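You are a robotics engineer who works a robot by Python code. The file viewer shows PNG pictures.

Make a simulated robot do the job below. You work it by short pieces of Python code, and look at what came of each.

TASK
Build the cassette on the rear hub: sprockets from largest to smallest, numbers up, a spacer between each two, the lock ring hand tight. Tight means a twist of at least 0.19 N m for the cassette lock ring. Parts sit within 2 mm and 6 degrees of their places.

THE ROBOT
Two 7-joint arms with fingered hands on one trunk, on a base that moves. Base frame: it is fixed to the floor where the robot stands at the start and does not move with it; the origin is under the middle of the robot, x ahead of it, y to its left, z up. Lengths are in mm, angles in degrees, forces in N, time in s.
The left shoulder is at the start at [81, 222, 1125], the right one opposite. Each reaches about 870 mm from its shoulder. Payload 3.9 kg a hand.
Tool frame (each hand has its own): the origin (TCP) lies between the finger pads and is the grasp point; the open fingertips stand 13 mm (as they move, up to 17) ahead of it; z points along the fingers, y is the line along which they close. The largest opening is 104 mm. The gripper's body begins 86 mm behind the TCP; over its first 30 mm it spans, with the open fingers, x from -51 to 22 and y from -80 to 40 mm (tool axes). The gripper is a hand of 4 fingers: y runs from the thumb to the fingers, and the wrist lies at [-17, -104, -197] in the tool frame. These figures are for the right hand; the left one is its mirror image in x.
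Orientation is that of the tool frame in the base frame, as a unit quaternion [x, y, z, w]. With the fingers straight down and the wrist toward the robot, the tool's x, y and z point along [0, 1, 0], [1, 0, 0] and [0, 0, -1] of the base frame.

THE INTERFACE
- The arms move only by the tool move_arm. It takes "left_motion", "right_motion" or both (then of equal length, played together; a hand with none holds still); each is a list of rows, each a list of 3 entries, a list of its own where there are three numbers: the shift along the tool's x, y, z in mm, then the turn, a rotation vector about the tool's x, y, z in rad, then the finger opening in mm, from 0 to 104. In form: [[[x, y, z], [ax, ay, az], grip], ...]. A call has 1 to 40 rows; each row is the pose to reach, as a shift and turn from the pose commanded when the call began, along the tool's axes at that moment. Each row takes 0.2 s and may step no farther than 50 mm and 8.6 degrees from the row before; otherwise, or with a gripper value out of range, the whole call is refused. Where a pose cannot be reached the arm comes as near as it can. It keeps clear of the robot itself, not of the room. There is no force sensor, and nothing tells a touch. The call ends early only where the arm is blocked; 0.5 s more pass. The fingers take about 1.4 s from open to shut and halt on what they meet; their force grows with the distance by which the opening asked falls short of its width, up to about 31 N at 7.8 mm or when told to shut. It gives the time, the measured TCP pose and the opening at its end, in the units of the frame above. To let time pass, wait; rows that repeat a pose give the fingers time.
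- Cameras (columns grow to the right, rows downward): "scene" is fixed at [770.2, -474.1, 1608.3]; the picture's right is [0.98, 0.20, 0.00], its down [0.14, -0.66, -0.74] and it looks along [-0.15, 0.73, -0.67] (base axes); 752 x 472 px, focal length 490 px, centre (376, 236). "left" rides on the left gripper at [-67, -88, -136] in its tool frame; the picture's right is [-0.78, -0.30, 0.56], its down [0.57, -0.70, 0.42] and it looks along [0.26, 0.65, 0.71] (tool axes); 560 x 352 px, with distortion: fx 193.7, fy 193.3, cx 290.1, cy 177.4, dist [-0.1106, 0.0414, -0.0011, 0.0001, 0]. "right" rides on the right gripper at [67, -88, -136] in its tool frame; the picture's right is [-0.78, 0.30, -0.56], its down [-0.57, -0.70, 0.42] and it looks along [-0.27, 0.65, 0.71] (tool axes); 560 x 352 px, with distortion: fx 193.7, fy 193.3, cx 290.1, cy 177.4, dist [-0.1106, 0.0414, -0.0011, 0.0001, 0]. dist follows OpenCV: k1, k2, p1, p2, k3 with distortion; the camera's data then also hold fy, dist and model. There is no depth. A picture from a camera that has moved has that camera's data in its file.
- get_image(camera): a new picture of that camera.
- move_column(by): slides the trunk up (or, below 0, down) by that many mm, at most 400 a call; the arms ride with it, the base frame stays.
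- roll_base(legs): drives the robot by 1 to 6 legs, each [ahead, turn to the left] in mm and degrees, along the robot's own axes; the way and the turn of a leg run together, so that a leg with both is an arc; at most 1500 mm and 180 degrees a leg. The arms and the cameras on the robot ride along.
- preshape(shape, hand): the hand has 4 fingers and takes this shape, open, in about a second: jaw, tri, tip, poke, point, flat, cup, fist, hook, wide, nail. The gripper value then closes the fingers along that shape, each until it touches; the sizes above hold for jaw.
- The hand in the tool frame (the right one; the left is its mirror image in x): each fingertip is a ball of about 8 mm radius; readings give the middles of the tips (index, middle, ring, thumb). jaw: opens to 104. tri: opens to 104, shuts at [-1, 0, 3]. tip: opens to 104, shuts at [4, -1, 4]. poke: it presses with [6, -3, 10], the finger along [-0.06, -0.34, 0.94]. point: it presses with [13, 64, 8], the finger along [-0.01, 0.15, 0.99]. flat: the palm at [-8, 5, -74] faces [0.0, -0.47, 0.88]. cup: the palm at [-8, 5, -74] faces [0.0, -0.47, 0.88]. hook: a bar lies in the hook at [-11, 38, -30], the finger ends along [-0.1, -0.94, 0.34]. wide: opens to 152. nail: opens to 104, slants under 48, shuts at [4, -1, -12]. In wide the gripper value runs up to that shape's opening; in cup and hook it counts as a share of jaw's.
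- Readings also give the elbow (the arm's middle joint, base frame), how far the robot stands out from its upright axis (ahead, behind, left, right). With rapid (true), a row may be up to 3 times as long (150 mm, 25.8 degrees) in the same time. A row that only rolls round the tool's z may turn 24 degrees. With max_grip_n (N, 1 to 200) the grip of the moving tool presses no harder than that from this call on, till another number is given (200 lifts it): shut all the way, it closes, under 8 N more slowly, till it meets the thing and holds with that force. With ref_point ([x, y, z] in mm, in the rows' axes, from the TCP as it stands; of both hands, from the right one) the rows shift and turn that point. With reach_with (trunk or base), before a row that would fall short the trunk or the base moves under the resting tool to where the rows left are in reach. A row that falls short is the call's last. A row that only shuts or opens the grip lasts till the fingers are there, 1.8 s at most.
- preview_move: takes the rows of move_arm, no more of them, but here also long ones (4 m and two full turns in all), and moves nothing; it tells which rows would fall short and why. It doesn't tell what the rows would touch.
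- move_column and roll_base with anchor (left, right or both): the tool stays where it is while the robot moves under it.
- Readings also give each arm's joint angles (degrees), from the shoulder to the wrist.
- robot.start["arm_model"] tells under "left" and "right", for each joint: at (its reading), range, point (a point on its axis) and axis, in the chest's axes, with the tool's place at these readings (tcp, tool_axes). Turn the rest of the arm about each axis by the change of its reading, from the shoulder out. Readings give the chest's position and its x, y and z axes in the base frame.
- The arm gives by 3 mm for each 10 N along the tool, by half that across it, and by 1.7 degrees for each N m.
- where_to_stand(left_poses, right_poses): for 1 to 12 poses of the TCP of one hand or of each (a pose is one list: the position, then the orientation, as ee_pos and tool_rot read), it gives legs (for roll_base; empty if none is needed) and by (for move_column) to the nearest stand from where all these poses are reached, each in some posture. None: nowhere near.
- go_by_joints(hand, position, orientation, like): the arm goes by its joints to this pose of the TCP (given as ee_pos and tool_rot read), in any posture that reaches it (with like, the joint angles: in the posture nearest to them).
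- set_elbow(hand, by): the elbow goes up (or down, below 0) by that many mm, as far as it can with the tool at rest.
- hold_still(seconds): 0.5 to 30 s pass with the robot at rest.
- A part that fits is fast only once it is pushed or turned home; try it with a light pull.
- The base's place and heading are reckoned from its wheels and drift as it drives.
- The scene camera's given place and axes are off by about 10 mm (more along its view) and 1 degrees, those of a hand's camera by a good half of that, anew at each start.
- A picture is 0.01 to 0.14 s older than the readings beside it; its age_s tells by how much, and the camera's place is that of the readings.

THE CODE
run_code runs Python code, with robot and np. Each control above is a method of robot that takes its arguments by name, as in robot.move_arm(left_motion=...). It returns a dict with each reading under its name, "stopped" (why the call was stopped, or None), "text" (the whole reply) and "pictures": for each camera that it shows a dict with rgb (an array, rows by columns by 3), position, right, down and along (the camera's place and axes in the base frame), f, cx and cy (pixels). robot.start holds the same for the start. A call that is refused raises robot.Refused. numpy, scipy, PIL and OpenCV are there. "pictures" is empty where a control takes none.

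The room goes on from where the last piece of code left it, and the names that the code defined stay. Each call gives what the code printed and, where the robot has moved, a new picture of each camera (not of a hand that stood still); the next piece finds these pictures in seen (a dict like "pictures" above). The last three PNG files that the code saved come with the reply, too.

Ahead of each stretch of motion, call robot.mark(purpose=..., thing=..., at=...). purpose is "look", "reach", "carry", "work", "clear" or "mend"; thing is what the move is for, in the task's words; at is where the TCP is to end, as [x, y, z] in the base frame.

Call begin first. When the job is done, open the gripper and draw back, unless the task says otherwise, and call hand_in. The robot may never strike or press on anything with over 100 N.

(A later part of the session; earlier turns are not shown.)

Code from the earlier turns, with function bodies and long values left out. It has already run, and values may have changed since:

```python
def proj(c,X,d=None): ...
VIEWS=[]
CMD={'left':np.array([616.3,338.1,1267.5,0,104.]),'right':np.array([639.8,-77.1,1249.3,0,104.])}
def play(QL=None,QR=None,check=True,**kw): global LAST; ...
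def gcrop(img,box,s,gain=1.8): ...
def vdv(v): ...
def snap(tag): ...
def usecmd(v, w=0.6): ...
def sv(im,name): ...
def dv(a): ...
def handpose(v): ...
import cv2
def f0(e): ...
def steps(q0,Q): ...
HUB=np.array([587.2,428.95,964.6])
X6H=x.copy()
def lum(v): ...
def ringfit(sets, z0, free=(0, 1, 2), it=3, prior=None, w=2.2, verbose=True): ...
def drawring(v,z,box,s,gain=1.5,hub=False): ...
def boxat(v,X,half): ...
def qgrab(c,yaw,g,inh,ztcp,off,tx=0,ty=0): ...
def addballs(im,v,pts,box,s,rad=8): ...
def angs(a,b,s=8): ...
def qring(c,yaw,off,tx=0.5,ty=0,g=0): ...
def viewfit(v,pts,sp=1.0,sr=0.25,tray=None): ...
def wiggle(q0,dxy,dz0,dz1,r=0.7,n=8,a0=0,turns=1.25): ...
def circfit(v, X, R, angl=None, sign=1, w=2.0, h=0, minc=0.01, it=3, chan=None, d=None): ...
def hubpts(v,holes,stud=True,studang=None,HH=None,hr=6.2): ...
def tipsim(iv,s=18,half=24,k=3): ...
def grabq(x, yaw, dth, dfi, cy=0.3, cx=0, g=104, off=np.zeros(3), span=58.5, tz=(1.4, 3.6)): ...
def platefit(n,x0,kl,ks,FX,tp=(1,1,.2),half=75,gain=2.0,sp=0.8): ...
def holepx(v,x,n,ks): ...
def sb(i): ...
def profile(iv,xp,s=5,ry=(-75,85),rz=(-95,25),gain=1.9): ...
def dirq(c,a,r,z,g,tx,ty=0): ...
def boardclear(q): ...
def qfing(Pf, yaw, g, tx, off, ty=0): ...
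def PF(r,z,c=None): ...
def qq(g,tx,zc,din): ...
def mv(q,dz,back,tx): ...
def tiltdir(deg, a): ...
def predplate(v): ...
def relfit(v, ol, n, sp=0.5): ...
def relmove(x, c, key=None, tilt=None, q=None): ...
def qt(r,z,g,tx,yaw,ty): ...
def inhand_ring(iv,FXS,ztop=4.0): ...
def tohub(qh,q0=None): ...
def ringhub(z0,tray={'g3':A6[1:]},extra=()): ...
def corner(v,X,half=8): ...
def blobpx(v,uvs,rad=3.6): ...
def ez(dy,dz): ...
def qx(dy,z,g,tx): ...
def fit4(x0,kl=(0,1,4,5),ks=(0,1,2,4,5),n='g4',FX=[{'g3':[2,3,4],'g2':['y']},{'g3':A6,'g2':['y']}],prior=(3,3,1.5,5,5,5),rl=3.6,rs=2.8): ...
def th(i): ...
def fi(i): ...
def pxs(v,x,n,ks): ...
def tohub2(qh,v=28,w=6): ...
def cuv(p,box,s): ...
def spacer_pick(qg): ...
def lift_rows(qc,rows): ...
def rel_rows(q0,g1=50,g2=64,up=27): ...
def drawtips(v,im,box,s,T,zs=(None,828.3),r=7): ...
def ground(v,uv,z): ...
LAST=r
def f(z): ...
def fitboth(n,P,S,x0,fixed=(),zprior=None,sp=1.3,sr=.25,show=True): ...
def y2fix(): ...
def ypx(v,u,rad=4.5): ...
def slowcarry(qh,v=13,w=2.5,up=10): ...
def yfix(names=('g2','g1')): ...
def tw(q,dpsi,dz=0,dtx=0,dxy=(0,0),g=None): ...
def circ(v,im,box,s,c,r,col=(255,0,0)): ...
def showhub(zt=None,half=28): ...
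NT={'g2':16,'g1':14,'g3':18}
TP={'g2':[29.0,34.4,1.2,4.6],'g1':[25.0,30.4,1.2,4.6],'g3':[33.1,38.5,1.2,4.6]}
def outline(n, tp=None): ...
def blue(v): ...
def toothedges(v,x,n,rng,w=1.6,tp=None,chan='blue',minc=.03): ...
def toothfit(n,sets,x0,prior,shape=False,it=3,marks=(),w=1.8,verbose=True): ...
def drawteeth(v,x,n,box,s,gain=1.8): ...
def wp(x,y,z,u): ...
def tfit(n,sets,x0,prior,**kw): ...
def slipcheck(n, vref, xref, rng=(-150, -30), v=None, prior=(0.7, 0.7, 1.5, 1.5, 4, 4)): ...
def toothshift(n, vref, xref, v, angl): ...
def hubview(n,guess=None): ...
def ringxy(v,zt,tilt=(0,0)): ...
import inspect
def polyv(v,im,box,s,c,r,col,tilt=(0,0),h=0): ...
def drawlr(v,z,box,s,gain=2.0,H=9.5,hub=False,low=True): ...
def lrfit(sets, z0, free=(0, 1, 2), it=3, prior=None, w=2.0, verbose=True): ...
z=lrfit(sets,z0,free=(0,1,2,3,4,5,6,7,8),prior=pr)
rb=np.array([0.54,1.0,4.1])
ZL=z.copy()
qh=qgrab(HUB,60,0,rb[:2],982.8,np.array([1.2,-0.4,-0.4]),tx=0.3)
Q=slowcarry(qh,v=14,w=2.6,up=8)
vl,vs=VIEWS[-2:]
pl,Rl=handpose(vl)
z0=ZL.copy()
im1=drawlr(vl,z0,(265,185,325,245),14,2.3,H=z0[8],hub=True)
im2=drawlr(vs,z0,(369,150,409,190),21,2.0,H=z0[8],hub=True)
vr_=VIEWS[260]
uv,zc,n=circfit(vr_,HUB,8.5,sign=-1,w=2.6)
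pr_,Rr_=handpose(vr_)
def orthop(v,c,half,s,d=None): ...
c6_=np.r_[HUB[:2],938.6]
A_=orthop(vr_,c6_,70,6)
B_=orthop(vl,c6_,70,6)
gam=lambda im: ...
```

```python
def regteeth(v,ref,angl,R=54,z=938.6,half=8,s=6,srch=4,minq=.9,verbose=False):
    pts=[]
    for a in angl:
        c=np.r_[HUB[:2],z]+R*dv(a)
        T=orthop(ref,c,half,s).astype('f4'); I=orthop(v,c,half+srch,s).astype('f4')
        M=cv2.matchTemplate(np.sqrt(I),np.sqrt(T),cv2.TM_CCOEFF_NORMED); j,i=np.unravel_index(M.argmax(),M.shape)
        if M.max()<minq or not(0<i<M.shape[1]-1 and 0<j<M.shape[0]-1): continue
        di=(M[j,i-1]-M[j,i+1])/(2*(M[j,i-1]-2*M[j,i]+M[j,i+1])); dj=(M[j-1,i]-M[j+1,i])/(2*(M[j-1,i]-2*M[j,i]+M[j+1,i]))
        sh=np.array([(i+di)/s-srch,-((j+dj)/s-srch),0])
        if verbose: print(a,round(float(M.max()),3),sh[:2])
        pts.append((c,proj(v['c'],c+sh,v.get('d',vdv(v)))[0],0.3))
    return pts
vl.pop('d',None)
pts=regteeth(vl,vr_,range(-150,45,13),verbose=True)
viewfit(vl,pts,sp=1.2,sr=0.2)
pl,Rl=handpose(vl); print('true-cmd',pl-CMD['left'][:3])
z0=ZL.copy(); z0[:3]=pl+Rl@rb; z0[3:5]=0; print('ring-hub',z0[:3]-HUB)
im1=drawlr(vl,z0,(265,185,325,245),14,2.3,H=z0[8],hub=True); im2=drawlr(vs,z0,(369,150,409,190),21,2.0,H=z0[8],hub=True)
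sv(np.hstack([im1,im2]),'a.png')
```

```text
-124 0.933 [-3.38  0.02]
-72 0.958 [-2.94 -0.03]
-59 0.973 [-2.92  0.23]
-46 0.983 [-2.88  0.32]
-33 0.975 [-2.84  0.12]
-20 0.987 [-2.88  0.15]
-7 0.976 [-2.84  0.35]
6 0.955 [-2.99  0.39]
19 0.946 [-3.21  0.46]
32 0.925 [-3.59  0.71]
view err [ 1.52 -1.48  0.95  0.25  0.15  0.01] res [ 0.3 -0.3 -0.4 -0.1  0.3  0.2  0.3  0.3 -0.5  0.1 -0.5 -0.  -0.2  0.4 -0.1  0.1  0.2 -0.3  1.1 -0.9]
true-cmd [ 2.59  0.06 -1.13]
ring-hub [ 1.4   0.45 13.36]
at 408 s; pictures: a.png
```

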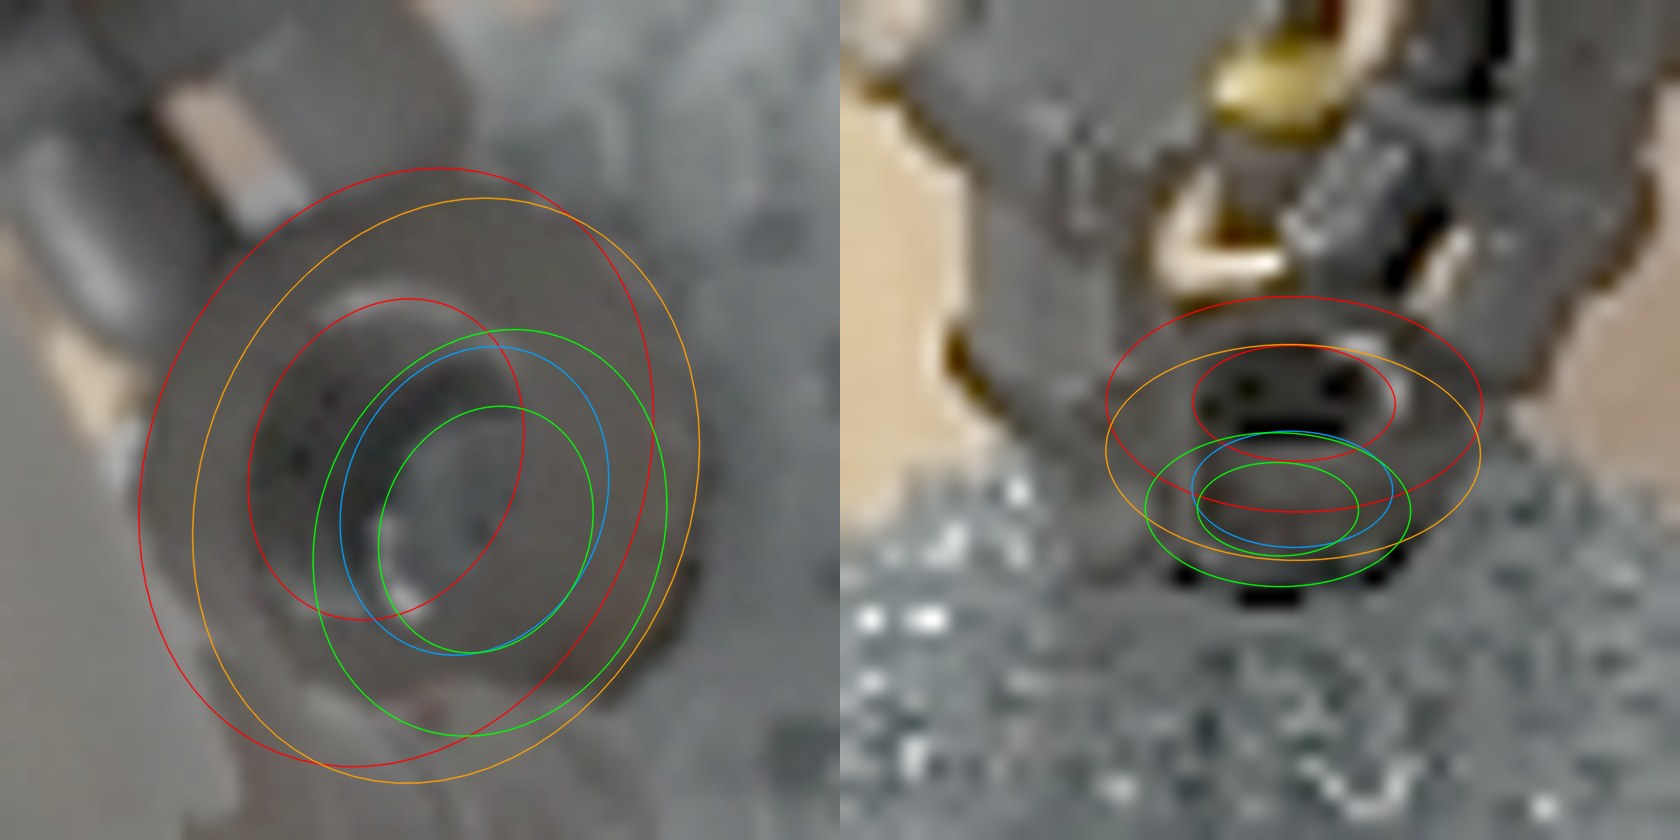

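```python
q0=CMD['left'].copy()
Q=wiggle(q0,(-1.45,-0.2),-2.8,-4.8,r=0.5,n=6,a0=180,turns=1.0)
print(np.round(Q,2))
robot.mark(purpose='carry',thing='lock ring',at=list(map(float,Q[-1][:3])))
play(Q,max_grip_n=5)
snap('lr low'); vl,vs=VIEWS[-2:]; usecmd(vl,.6)
vl['e0']=vl['e0']+np.array([2.3,0,-0.6])
pts=regteeth(vl,vr_,range(-150,45,13))
viewfit(vl,pts,sp=1.0,sr=0.2)
pl,Rl=handpose(vl); print('true-cmd',pl-CMD['left'][:3],pl)
z0=ZL.copy(); z0[:3]=pl+Rl@rb; z0[3:5]=0; print('ring-hub',z0[:3]-HUB)
im1=drawlr(vl,z0,(265,185,325,245),14,2.3,H=z0[8],hub=True); im2=drawlr(vs,z0,(369,150,409,190),21,2.0,H=z0[8],hub=True)
sv(np.hstack([im1,im2]),'a.png')
sv(np.hstack([np.array(gcrop(vl['c']['rgb'],(265,185,325,245),14,2.3)),np.array(gcrop(vs['c']['rgb'],(369,150,409,190),21,2.0))]),'b.png')
```

```text
[[584.52 428.01 981.52  60.     0.     0.3   -0.  ]
 [584.52 428.01 980.4   60.     0.     0.3   -0.  ]
 [584.35 427.73 980.07  60.     0.     0.3   -0.  ]
 [584.77 427.58 979.73  60.     0.     0.3   -0.  ]
 [585.02 428.01 979.4   60.     0.     0.3   -0.  ]
 [584.77 428.45 979.07  60.     0.     0.3   -0.  ]
 [584.27 428.45 978.73  60.     0.     0.3   -0.  ]
 [584.52 428.01 978.4   60.     0.     0.3   -0.  ]]
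t 409.9 stopped None cmd [584.52 428.01 978.4   60.     0.     0.3   -0.  ] d [1.48 0.79 0.8 ] yaw 60.09 tilt [0. 0.] grip 31.7
views 296 297 cam-cmd [ 0.    0.3  -0.52] rot err [-0.01  0.03 -0.08] tips [[-8.8, 22.6, 3.8], [11.0, 21.8, 4.2], [30.2, -4.3, -62.0], [-0.4, -27.4, 2.8]]
view err [-0.09 -0.64  0.04  0.14  0.    0.03] res [-0.2  0.   0.1 -0.3  0.4  0.2 -0.   0.2 -0.4  0.3 -0.4 -0.1 -0.2  0.3  0.1 -0.1  0.5 -1. ]
true-cmd [ 2.73  0.53 -0.49] [587.25 428.55 977.91]
ring-hub [0.08 0.72 9.21]
at 410 s; pictures: scene, left, a.png, b.png
```

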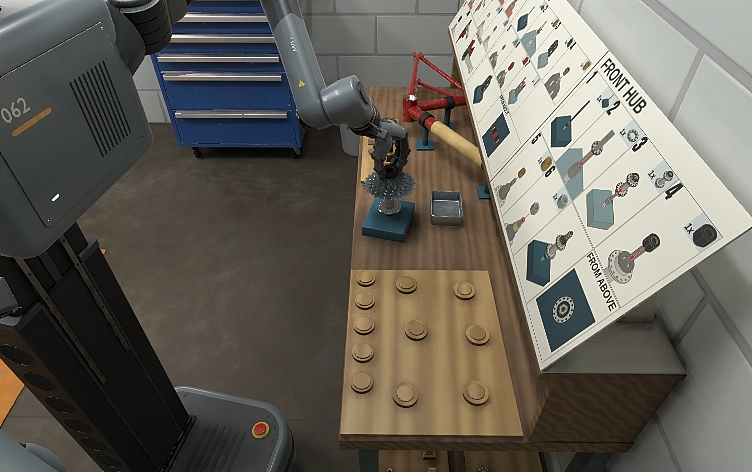

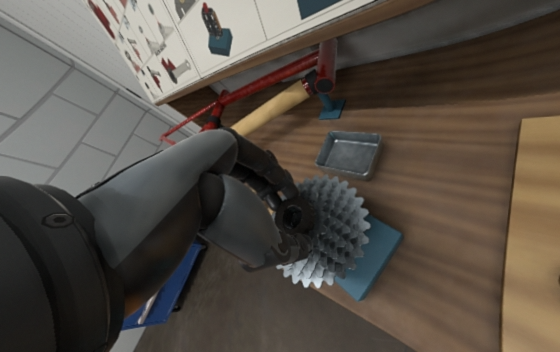

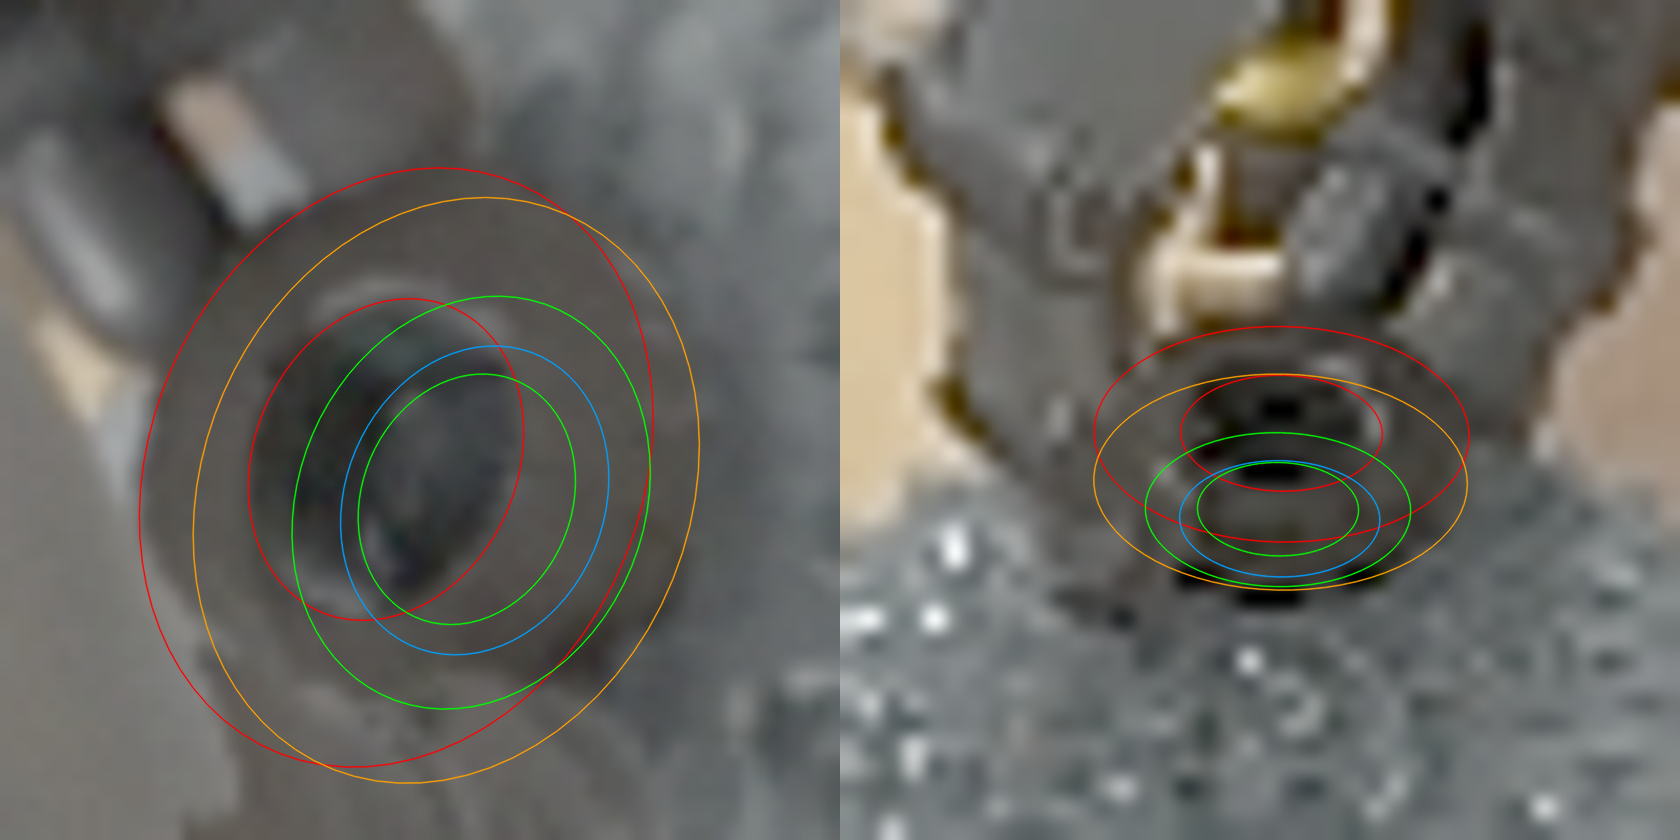

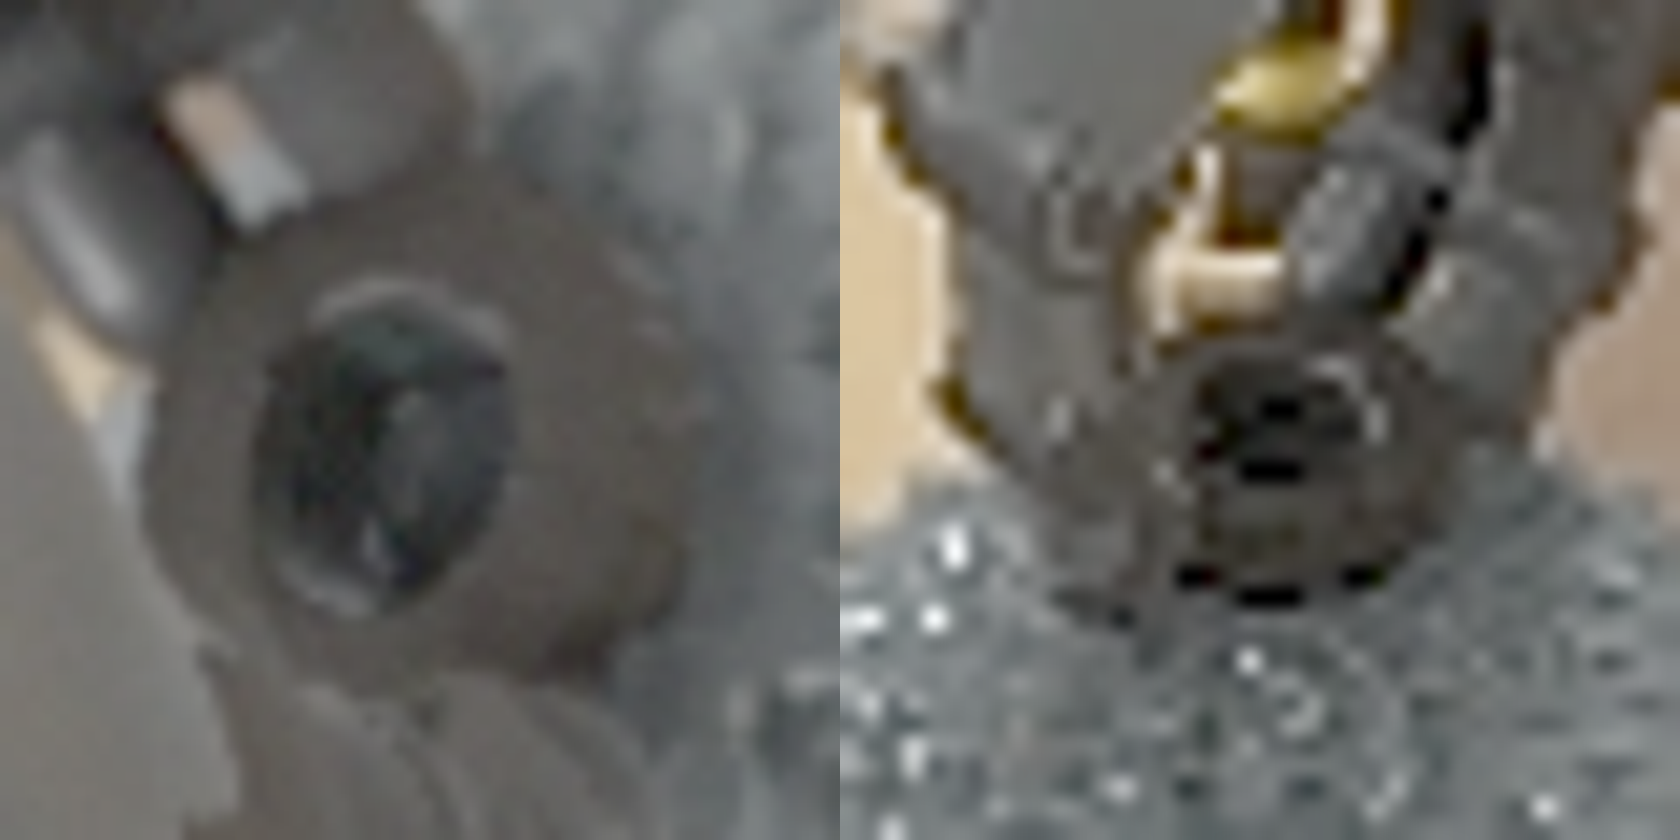

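```python
OFFT={60:(2.7,0.2,-0.5),30:(1.5,0.0,-0.1),0:(0.4,0.3,0.3),-30:(-0.3,1.3,0.5),-60:(0.1,2.2,0.0),-90:(1.0,2.7,-0.6),-120:(1.9,2.7,-0.8),90:(3.3,1.0,-0.7)}
def offy(y):
    ks=sorted(OFFT); return np.array([np.interp(y,ks,[OFFT[k][i] for k in ks]) for i in range(3)])
def qturn(y,ztrue,g=0,tx=0.3,inh=None,ty=0):
    return qgrab(HUB,y,g,rb[:2] if inh is None else inh,ztrue,offy(y),tx=tx,ty=ty)
print(qturn(60,977.9),CMD['left'])
ys=[58,54,48,42,36,30,24,18,12,6,2,0]
Q=np.array([qturn(y,977.9) for y in ys]); print(np.round(Q,2))
robot.mark(purpose='work',thing='lock ring',at=list(map(float,Q[-1][:3])))
play(Q,max_grip_n=5)
snap('lr turn1'); vl,vs=VIEWS[-2:]; usecmd(vl,.6)
print(LAST['left_joint angles'],LAST['left_elbow'])
z0=ZL.copy(); z0[:3]=np.r_[HUB[:2],974.5]; z0[3:5]=0
im2=drawlr(vs,z0,(369,150,409,190),21,2.0,H=z0[8],hub=True)
sv(np.hstack([np.array(gcrop(vl['c']['rgb'],(265,185,325,245),14,2.3)),np.array(gcrop(vs['c']['rgb'],(369,150,409,190),21,2.0))]),'b.png')
sv(im2,'a.png')
for i in range(200,len(VIEWS),2):
    v=VIEWS[i]
    if v['cam']=='left' and np.linalg.norm(v['cmd'][:2]-HUB[:2])<20: print(i,v['tag'],np.round(v['cmd'][2:4]),end=' | ')
```

```text
[584.47 427.61 978.4   60.     0.     0.3    0.  ] [584.52 428.01 978.4   60.     0.     0.3   -0.  ]
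[[584.51 427.63 978.37  58.     0.     0.3    0.  ]
 [584.59 427.66 978.32  54.     0.     0.3    0.  ]
 [584.71 427.73 978.24  48.     0.     0.3    0.  ]
 [584.84 427.8  978.16  42.     0.     0.3    0.  ]
 [584.97 427.89 978.08  36.     0.     0.3    0.  ]
 [585.1  427.98 978.    30.     0.     0.3    0.  ]
 [585.23 427.99 977.92  24.     0.     0.3    0.  ]
 [585.36 428.01 977.84  18.     0.     0.3    0.  ]
 [585.49 428.03 977.76  12.     0.     0.3    0.  ]
 [585.64 428.07 977.68   6.     0.     0.3    0.  ]
 [585.75 428.1  977.63   2.     0.     0.3    0.  ]
 [585.8  428.11 977.6    0.     0.     0.3    0.  ]]
t 412.6 stopped None cmd [585.8  428.11 977.6    0.     0.     0.3    0.  ] d [0.8  0.09 1.8 ] yaw 0.24 tilt [-0.41  0.24] grip 31.8
views 298 299 cam-cmd [-0.17 -0.53  0.96] rot err [ 0.04  0.16 -0.13] tips [[-8.8, 22.6, 3.8], [11.0, 21.8, 4.2], [30.2, -4.3, -62.0], [-0.4, -27.4, 2.8]]
[67.0, 109.1, -119.0, 118.7, 1.4, -13.6, 98.2] [235.7, 502.1, 1416.9]
200 g3 hub hover [972. -14.] | 226 g3 hub hover3 [969.   5.] | 228 g3 on [964.   5.] | 230 g3 on2 [964.   6.] | 232 g3 released [991.   3.] | 238 sp4 hub hover [973. -15.] | 240 sp4 on [966. -15.] | 242 sp4 released [993. -15.] | 252 g2 hub hover [973.  64.] | 254 g2 on [968.  64.] | 256 g2 on2 [967.  64.] | 258 g2 open [968.  64.] | 260 g2 released [993.  59.] | 266 sp5 hub hover [974. -15.] | 268 sp5 low [972. -15.] | 270 sp5 low2 [972. -15.] | 272 sp5 open [973. -15.] | 282 g1 hub hover [974. -94.] | 284 g1 low [971. -94.] | 286 g1 released [989. -94.] | 294 lr hub hover [983.  60.] | 296 lr low [978.  60.] | 298 lr turn1 [978.   0.] |
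at 413 s; pictures: scene, left, b.png, a.png
```

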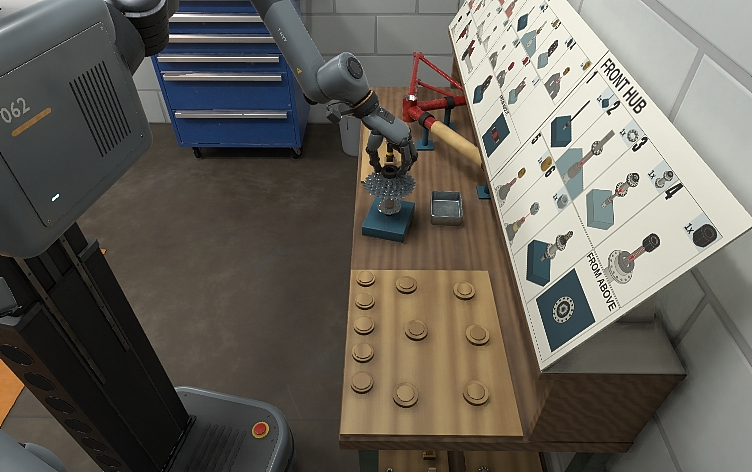

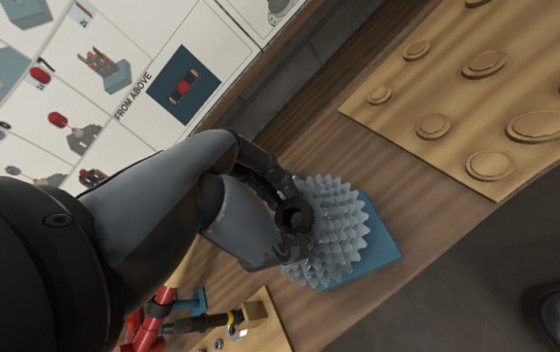

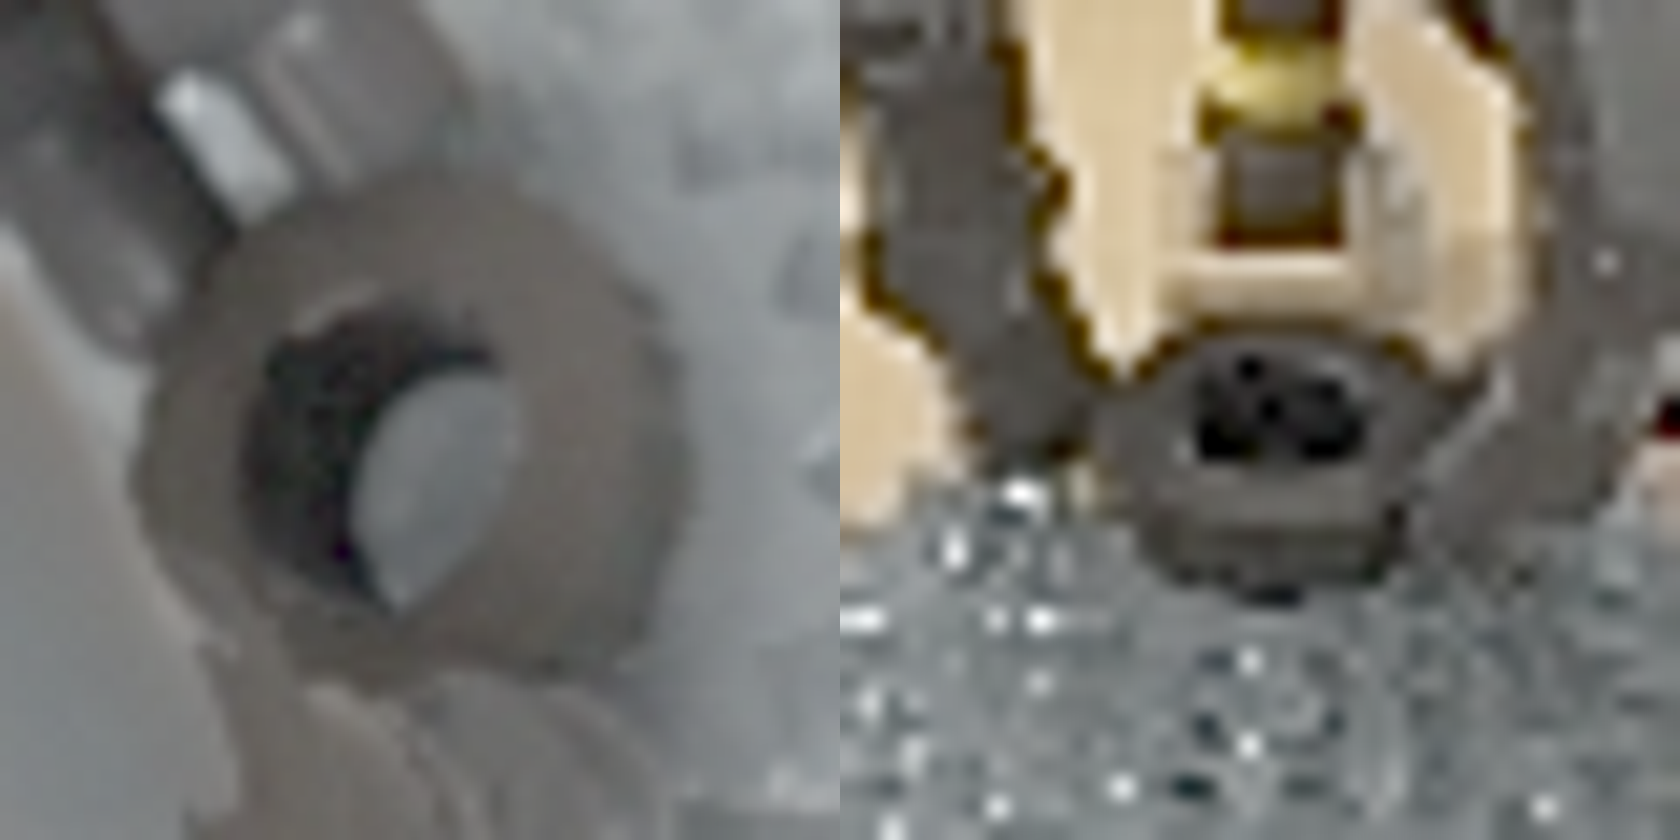

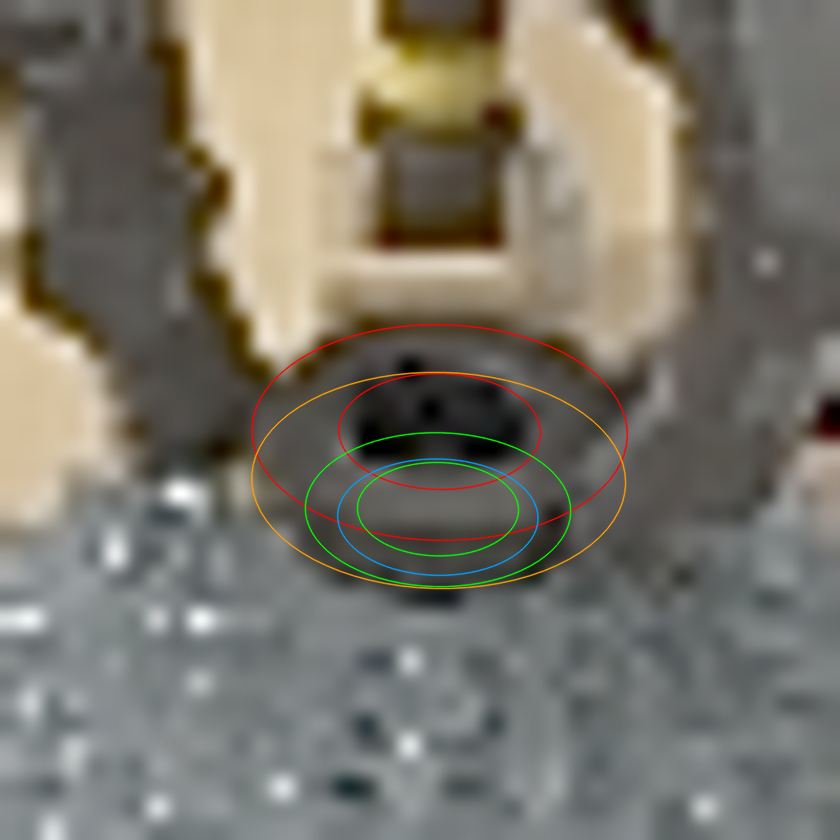

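```python
REF={}
for i in (260,232,242,286):
    v=VIEWS[i]; uv,zc,n=circfit(v,HUB,8.5,sign=-1,w=2.6); v.pop('d',None); viewfit(v,[(HUB,uv,.1)]); REF[round(v['cmd'][3])]=v
    print(i,v['cmd'][3],handpose(v)[0]-v['cmd'][:3])
def reghub(v,addoff=True):
    y=v['cmd'][3]; ref=REF[min(REF,key=lambda k:abs(k-y))]; v.pop('d',None)
    pts=regteeth(v,ref,np.arange(y-200,y-25,11),srch=5)
    viewfit(v,pts,sp=1.3,sr=0.2)
    pl,Rl=handpose(v); print('n',len(pts),'true-cmd',pl-v['cmd'][:3],'true',pl); return pl,Rl
pl,Rl=reghub(vl)
z0=ZL.copy(); z0[:3]=np.r_[HUB[:2],975]; z0[3:5]=0
sets=[(vl,angs(70,210,10),'o'),(vl,angs(0,359,10),'t',-1),(vs,angs(60,130,6),'o'),(vs,angs(0,359,10),'t',-1)]
z=lrfit(sets,z0,free=(0,1,2,3,4),prior=np.array([2,2,2,2,2,.3,.4,.3,.5]))
print('ring-hub',z[:3]-HUB,'in hand',Rl.T@(z[:3]-pl))
im1=drawlr(vl,z,(265,185,325,245),14,2.3,H=z0[8],hub=True); im2=drawlr(vs,z,(369,150,409,190),21,2.0,H=z0[8],hub=True)
sv(np.hstack([im1,im2]),'a.png')
```

```text
view err [ 1.13 -0.96  0.14  0.2   0.22 -0.06] res [ 0.1 -0.1]
260 58.6903167157313 [ 1.86 -1.41 -0.68]
view err [ 0.11 -0.71  0.16  0.15  0.02 -0.02] res [ 0.  -0.1]
232 2.8010209342691734 [ 0.16 -1.12  0.25]
view err [-0.54 -0.01  0.04  0.   -0.11  0.03] res [-0.1 -0. ]
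242 -15.0 [-0.61  0.19  0.04]
view err [-0.32  2.07 -0.29 -0.37 -0.06  0.03] res [-0.   0.1]
286 -94.3895587107446 [ 1.88  2.12 -0.98]
view err [-0.91 -0.44  0.72  0.04 -0.04  0.03] res [-0.   0.1 -0.3 -0.2 -0.3  0.2  0.4  0.4  0.2 -0.2 -0.4 -0.5 -0.1 -0.5 -0.2 -0.4  0.3  0.8 -0.1  0.5  0.5 -0.4]
n 11 true-cmd [0.59 0.41 0.48] true [586.39 428.52 978.08]
ring [586.21 428.92 976.04  -0.08  -0.32  19.68   6.08  10.58  10.9 ] sd [0.16 0.2  0.21 0.77 1.14] n [4, 19, 7, 34] rms px 0.42
ring-hub [-0.99 -0.03 11.44] in hand [ 0.39 -0.17  2.03]
at 413 s; pictures: a.png
```

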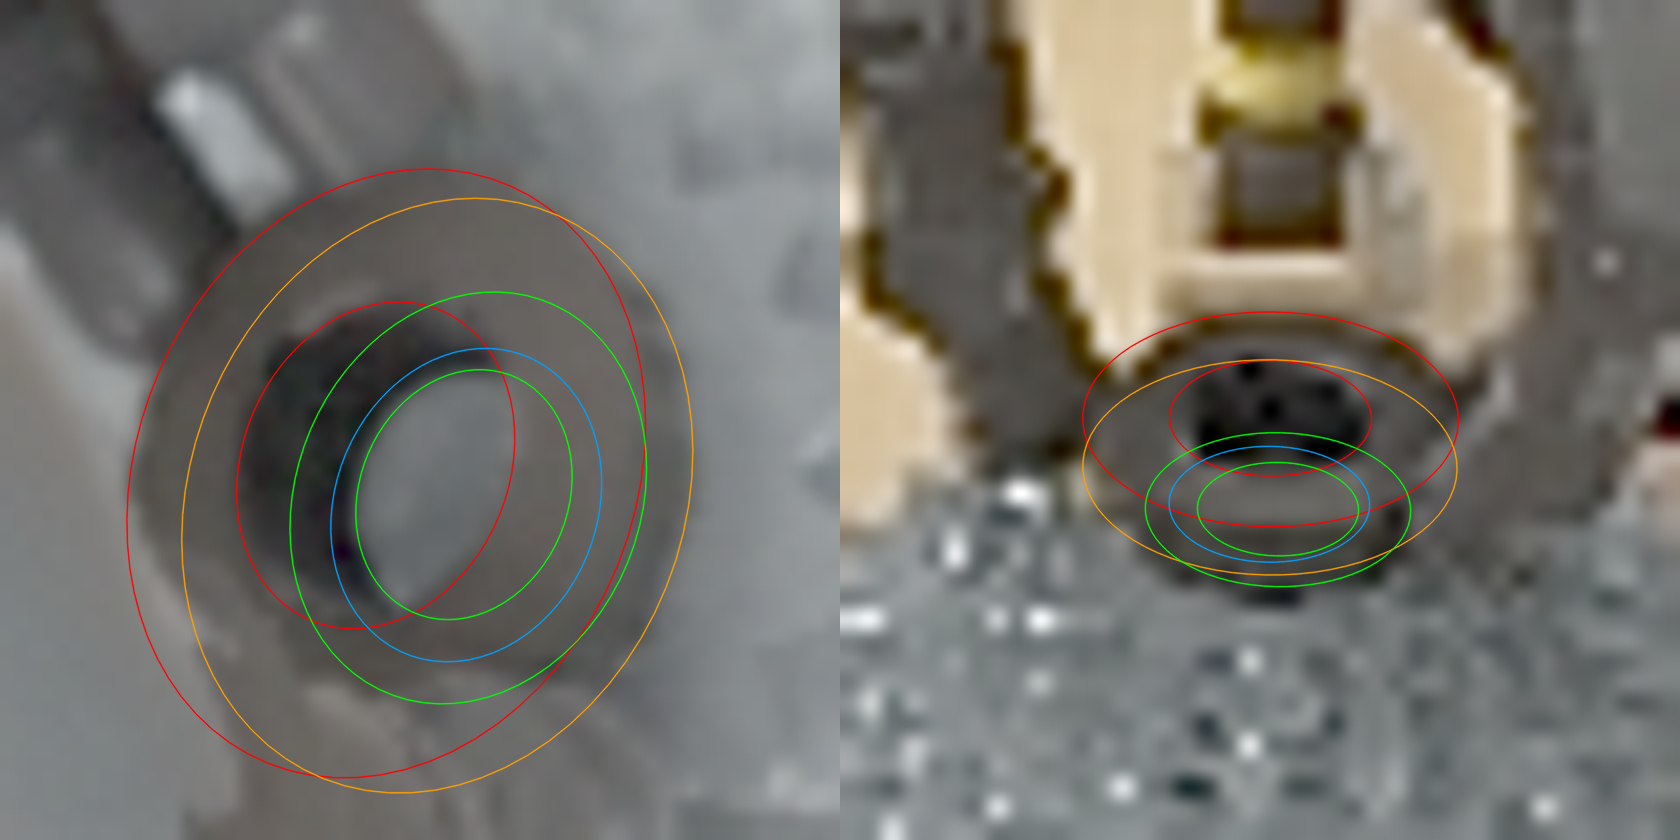

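```python
OFFT.update({0:(0.5,0.35,0.4),-30:(-0.1,1.1,0.4),-60:(0.4,2.0,-0.1),-90:(1.4,2.4,-0.7),-120:(2.3,2.3,-0.9)})
rb=np.array([0.5,0.8,2.8])
ys=[-3,-9]+list(np.arange(-17,-114,-8))+[-118,-120]
Q=np.array([qturn(y,977.8) for y in ys]); print(len(Q),steps(CMD['left'],Q))
robot.mark(purpose='work',thing='lock ring',at=list(map(float,Q[-1][:3])))
play(Q,max_grip_n=6)
snap('lr turn2'); vl,vs=VIEWS[-2:]; usecmd(vl,.6)
print(LAST['left_joint angles'],LAST['left_elbow'],LAST["left joints allow a turn about the tool's z of"])
vl['e0']=vl['e0']+np.array([2,2,-0.5])
pl,Rl=reghub(vl)
z0=ZL.copy(); z0[:3]=np.r_[HUB[:2],975.3]; z0[3:5]=0
im1=drawlr(vl,z0,(265,185,325,245),14,2.3,H=z0[8],hub=True); im2=drawlr(vs,z0,(369,150,409,190),21,2.0,H=z0[8],hub=True)
sv(np.hstack([im1,im2]),'a.png')
sv(np.hstack([np.array(gcrop(vl['c']['rgb'],(265,185,325,245),14,2.3)),np.array(gcrop(vs['c']['rgb'],(369,150,409,190),21,2.0))]),'b.png')
```

```text
17 (np.float64(0.24646826395340402), np.float64(8.00000000000001))
t 416.5 stopped None cmd [ 584.87  427.59  978.7  -120.      0.      0.3     0.  ] d [-0.97  0.21 -0.5 ] yaw -119.91 tilt [0.2 0.3] grip 30.7
views 300 301 cam-cmd [-0.5  -1.38  0.43] rot err [ 0.09 -0.07 -0.16] tips [[-9.4, 22.1, 3.8], [11.0, 21.8, 4.2], [30.4, -5.2, -64.0], [0.0, -28.1, 3.3]]
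[60.4, 82.9, -98.5, 68.2, -39.2, 80.4, 38.9] [351.0, 484.8, 1344.7] [230.0, -250.0]
view err [-0.26  0.92 -1.07 -0.12 -0.04 -0.05] res [ 0.   0.6  0.1 -0.4 -0.2 -0.   0.2  0.1  0.5 -0.1  0.3 -0.1 -0.  -0.2 -0.5  0.3 -0.  -0.1 -0.4  0.  -0.5 -0.1  0.4  0.2]
n 12 true-cmd [ 2.35  2.55 -0.39] true [587.22 430.15 978.31]
at 416 s; pictures: scene, left, a.png, b.png
```

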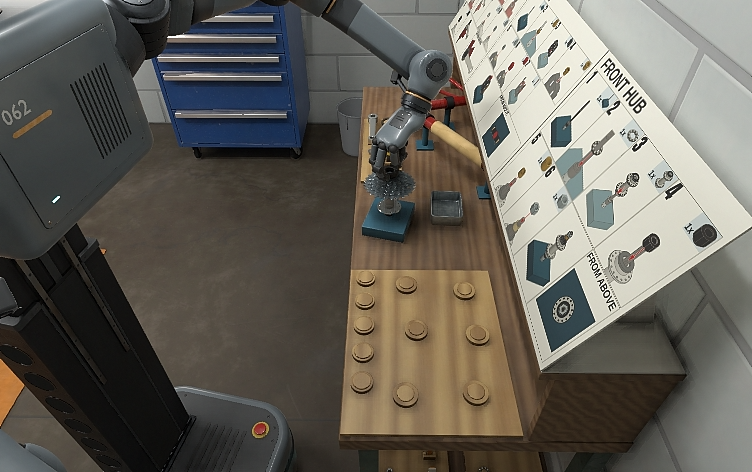

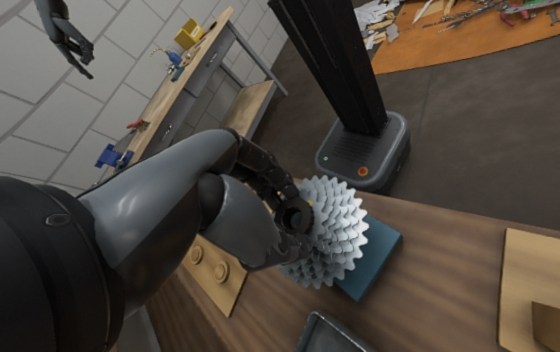

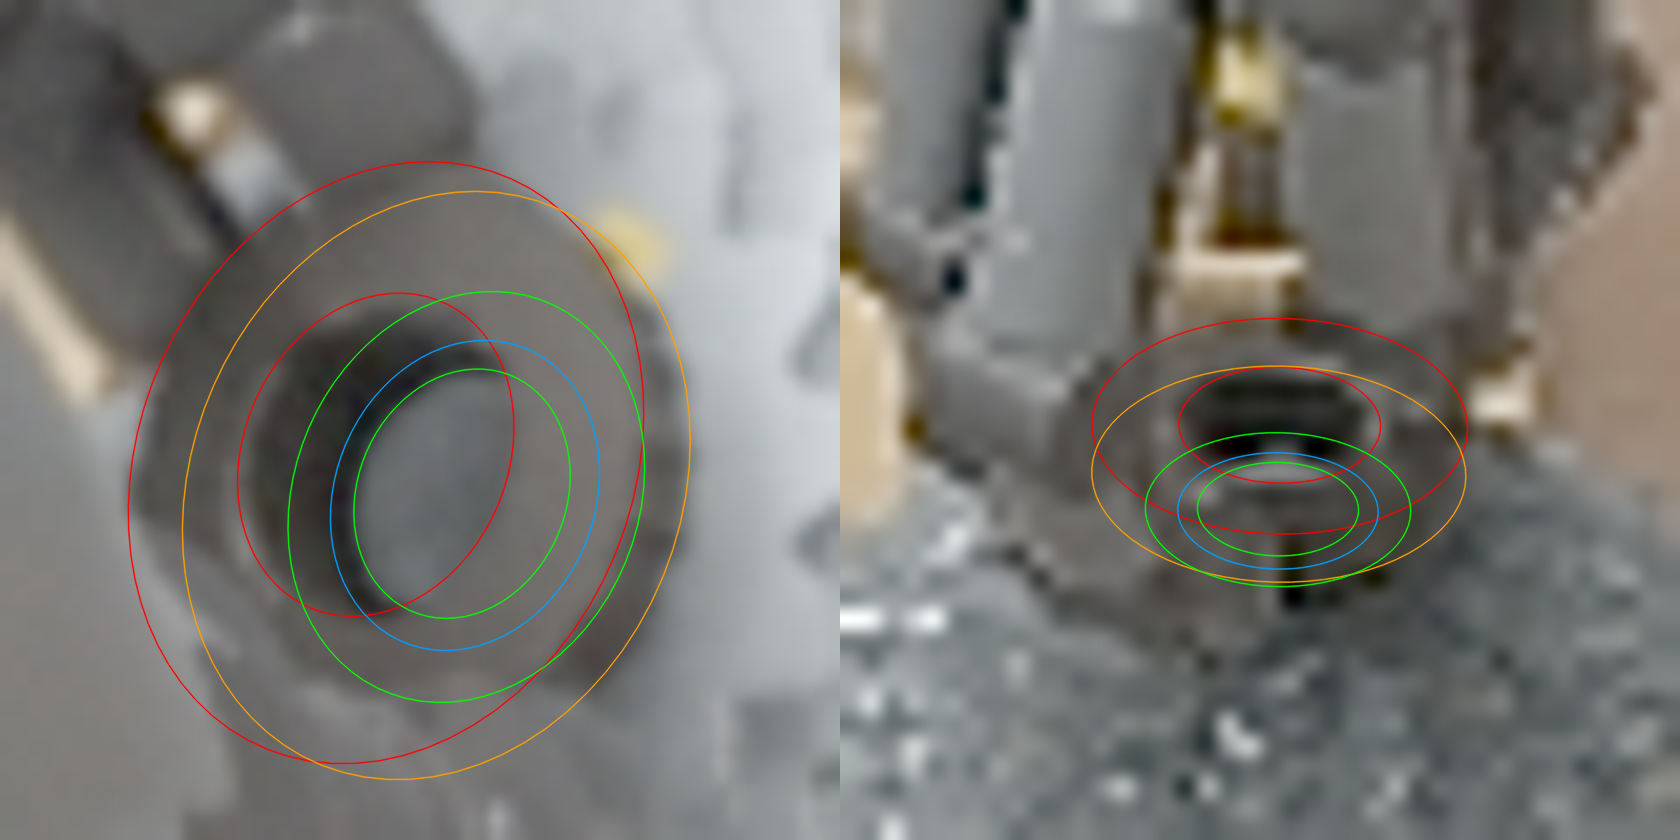

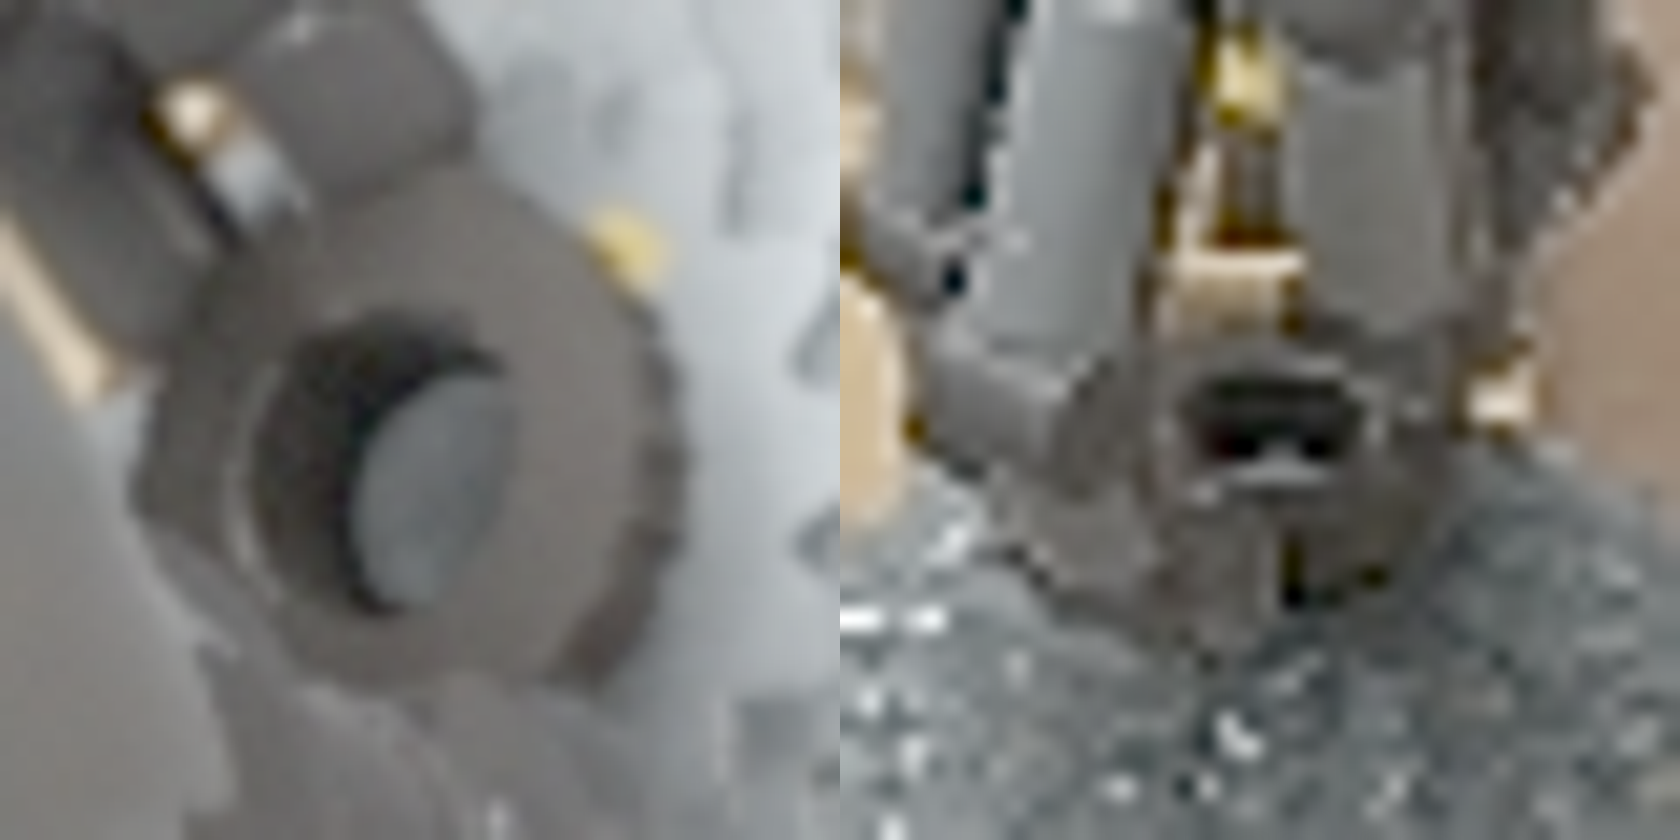

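```python
OFFT.update({-120:(2.35,2.5,-0.5),-150:(3.2,2.0,-0.6)})
def backrows(y1,zend,gopen=56,gend=48,up=3.5,w=15,txend=0.3):
    q0=CMD['left'].copy(); y0=q0[3]
    a=q0.copy(); a[4]=44
    b=qturn(y0+3,q0[2]+offy(y0)[2]+up*0.7,g=gopen,tx=0)
    n=int(np.ceil((y1-y0-3-8-12)/w)); ys=[y0+11]+list(np.linspace(y0+11,y1-12,n+1)[1:])+[y1-4]
    zt=q0[2]+offy(y0)[2]+up
    mid=[qturn(y,zt,g=gopen,tx=0) for y in ys]
    e=qturn(y1,zend,g=gend,tx=txend)
    return np.array([a,b]+mid+[e])
Q=backrows(72,979.0); print(len(Q)); print(np.round(Q,1))
robot.mark(purpose='work',thing='lock ring',at=list(map(float,Q[-1][:3])))
try:
    play(Q)
    ok=True
except robot.Refused as e:
    print('refused',e); ok=False
if ok:
    snap('lr back1'); vl,vs=VIEWS[-2:]; usecmd(vl,.6); print(LAST['left_joint angles'],LAST['left_elbow'])
    vl['e0']=vl['e0']+np.array([2.5,0.3,-0.5]); pl,Rl=reghub(vl)
    z0=ZL.copy(); z0[:3]=np.r_[HUB[:2],974.5]; z0[3:5]=0
    sv(np.hstack([drawlr(vl,z0,(265,185,325,245),14,2.3,H=z0[8],hub=True),drawlr(vs,z0,(369,150,409,190),21,2.0,H=z0[8],hub=True)]),'a.png')
    sv(np.hstack([np.array(gcrop(vl['c']['rgb'],(265,185,325,245),14,2.3)),np.array(gcrop(vs['c']['rgb'],(369,150,409,190),21,2.0))]),'b.png')
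```

```text
17
[[ 584.9  427.6  978.7 -120.    44.     0.3    0. ]
 [ 584.9  427.4  981.2 -117.    56.     0.     0. ]
 [ 585.   427.4  982.3 -109.    56.     0.     0. ]
 [ 585.2  427.4  982.4  -94.9   56.     0.     0. ]
 [ 585.5  427.4  982.2  -80.8   56.     0.     0. ]
 [ 585.8  427.4  981.9  -66.8   56.     0.     0. ]
 [ 586.   427.5  981.7  -52.7   56.     0.     0. ]
 [ 586.2  427.7  981.4  -38.6   56.     0.     0. ]
 [ 586.3  427.9  981.3  -24.5   56.     0.     0. ]
 [ 586.   428.   981.3  -10.4   56.     0.     0. ]
 [ 585.8  428.1  981.4    3.7   56.     0.     0. ]
 [ 585.5  428.1  981.6   17.8   56.     0.     0. ]
 [ 585.2  428.1  981.8   31.8   56.     0.     0. ]
 [ 584.9  427.9  982.    45.9   56.     0.     0. ]
 [ 584.5  427.8  982.2   60.    56.     0.     0. ]
 [ 584.5  427.6  982.3   68.    56.     0.     0. ]
 [ 584.5  427.5  979.6   72.    48.     0.3    0. ]]
t 421.2 stopped None cmd [584.49 427.51 979.58  72.    48.     0.3    0.  ] d [-0.59 -1.61  0.02] yaw 71.94 tilt [-0.04 -0.23] grip 48.1
views 302 303 cam-cmd [-0.86 -2.57 -0.29] rot err [0.   0.04 0.15] tips [[-10.7, 33.3, 4.5], [11.3, 31.8, 3.5], [29.8, -7.0, -53.9], [-0.5, -31.2, 3.9]]
[50.1, 94.9, -88.9, 127.7, 38.8, -76.6, 136.6] [294.0, 502.8, 1367.0]
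view err [ 0.86 -0.19  0.21  0.03  0.09 -0.03] res [ 0.5  0.2 -0.6 -0.  -1.   0.3 -0.3  0.5  0.6 -1.1  0.3 -0.4  0.5  0.3]
n 7 true-cmd [ 2.44 -1.01 -1.6 ] true [586.93 426.5  977.98]
at 421 s; pictures: scene, left, a.png, b.png
```

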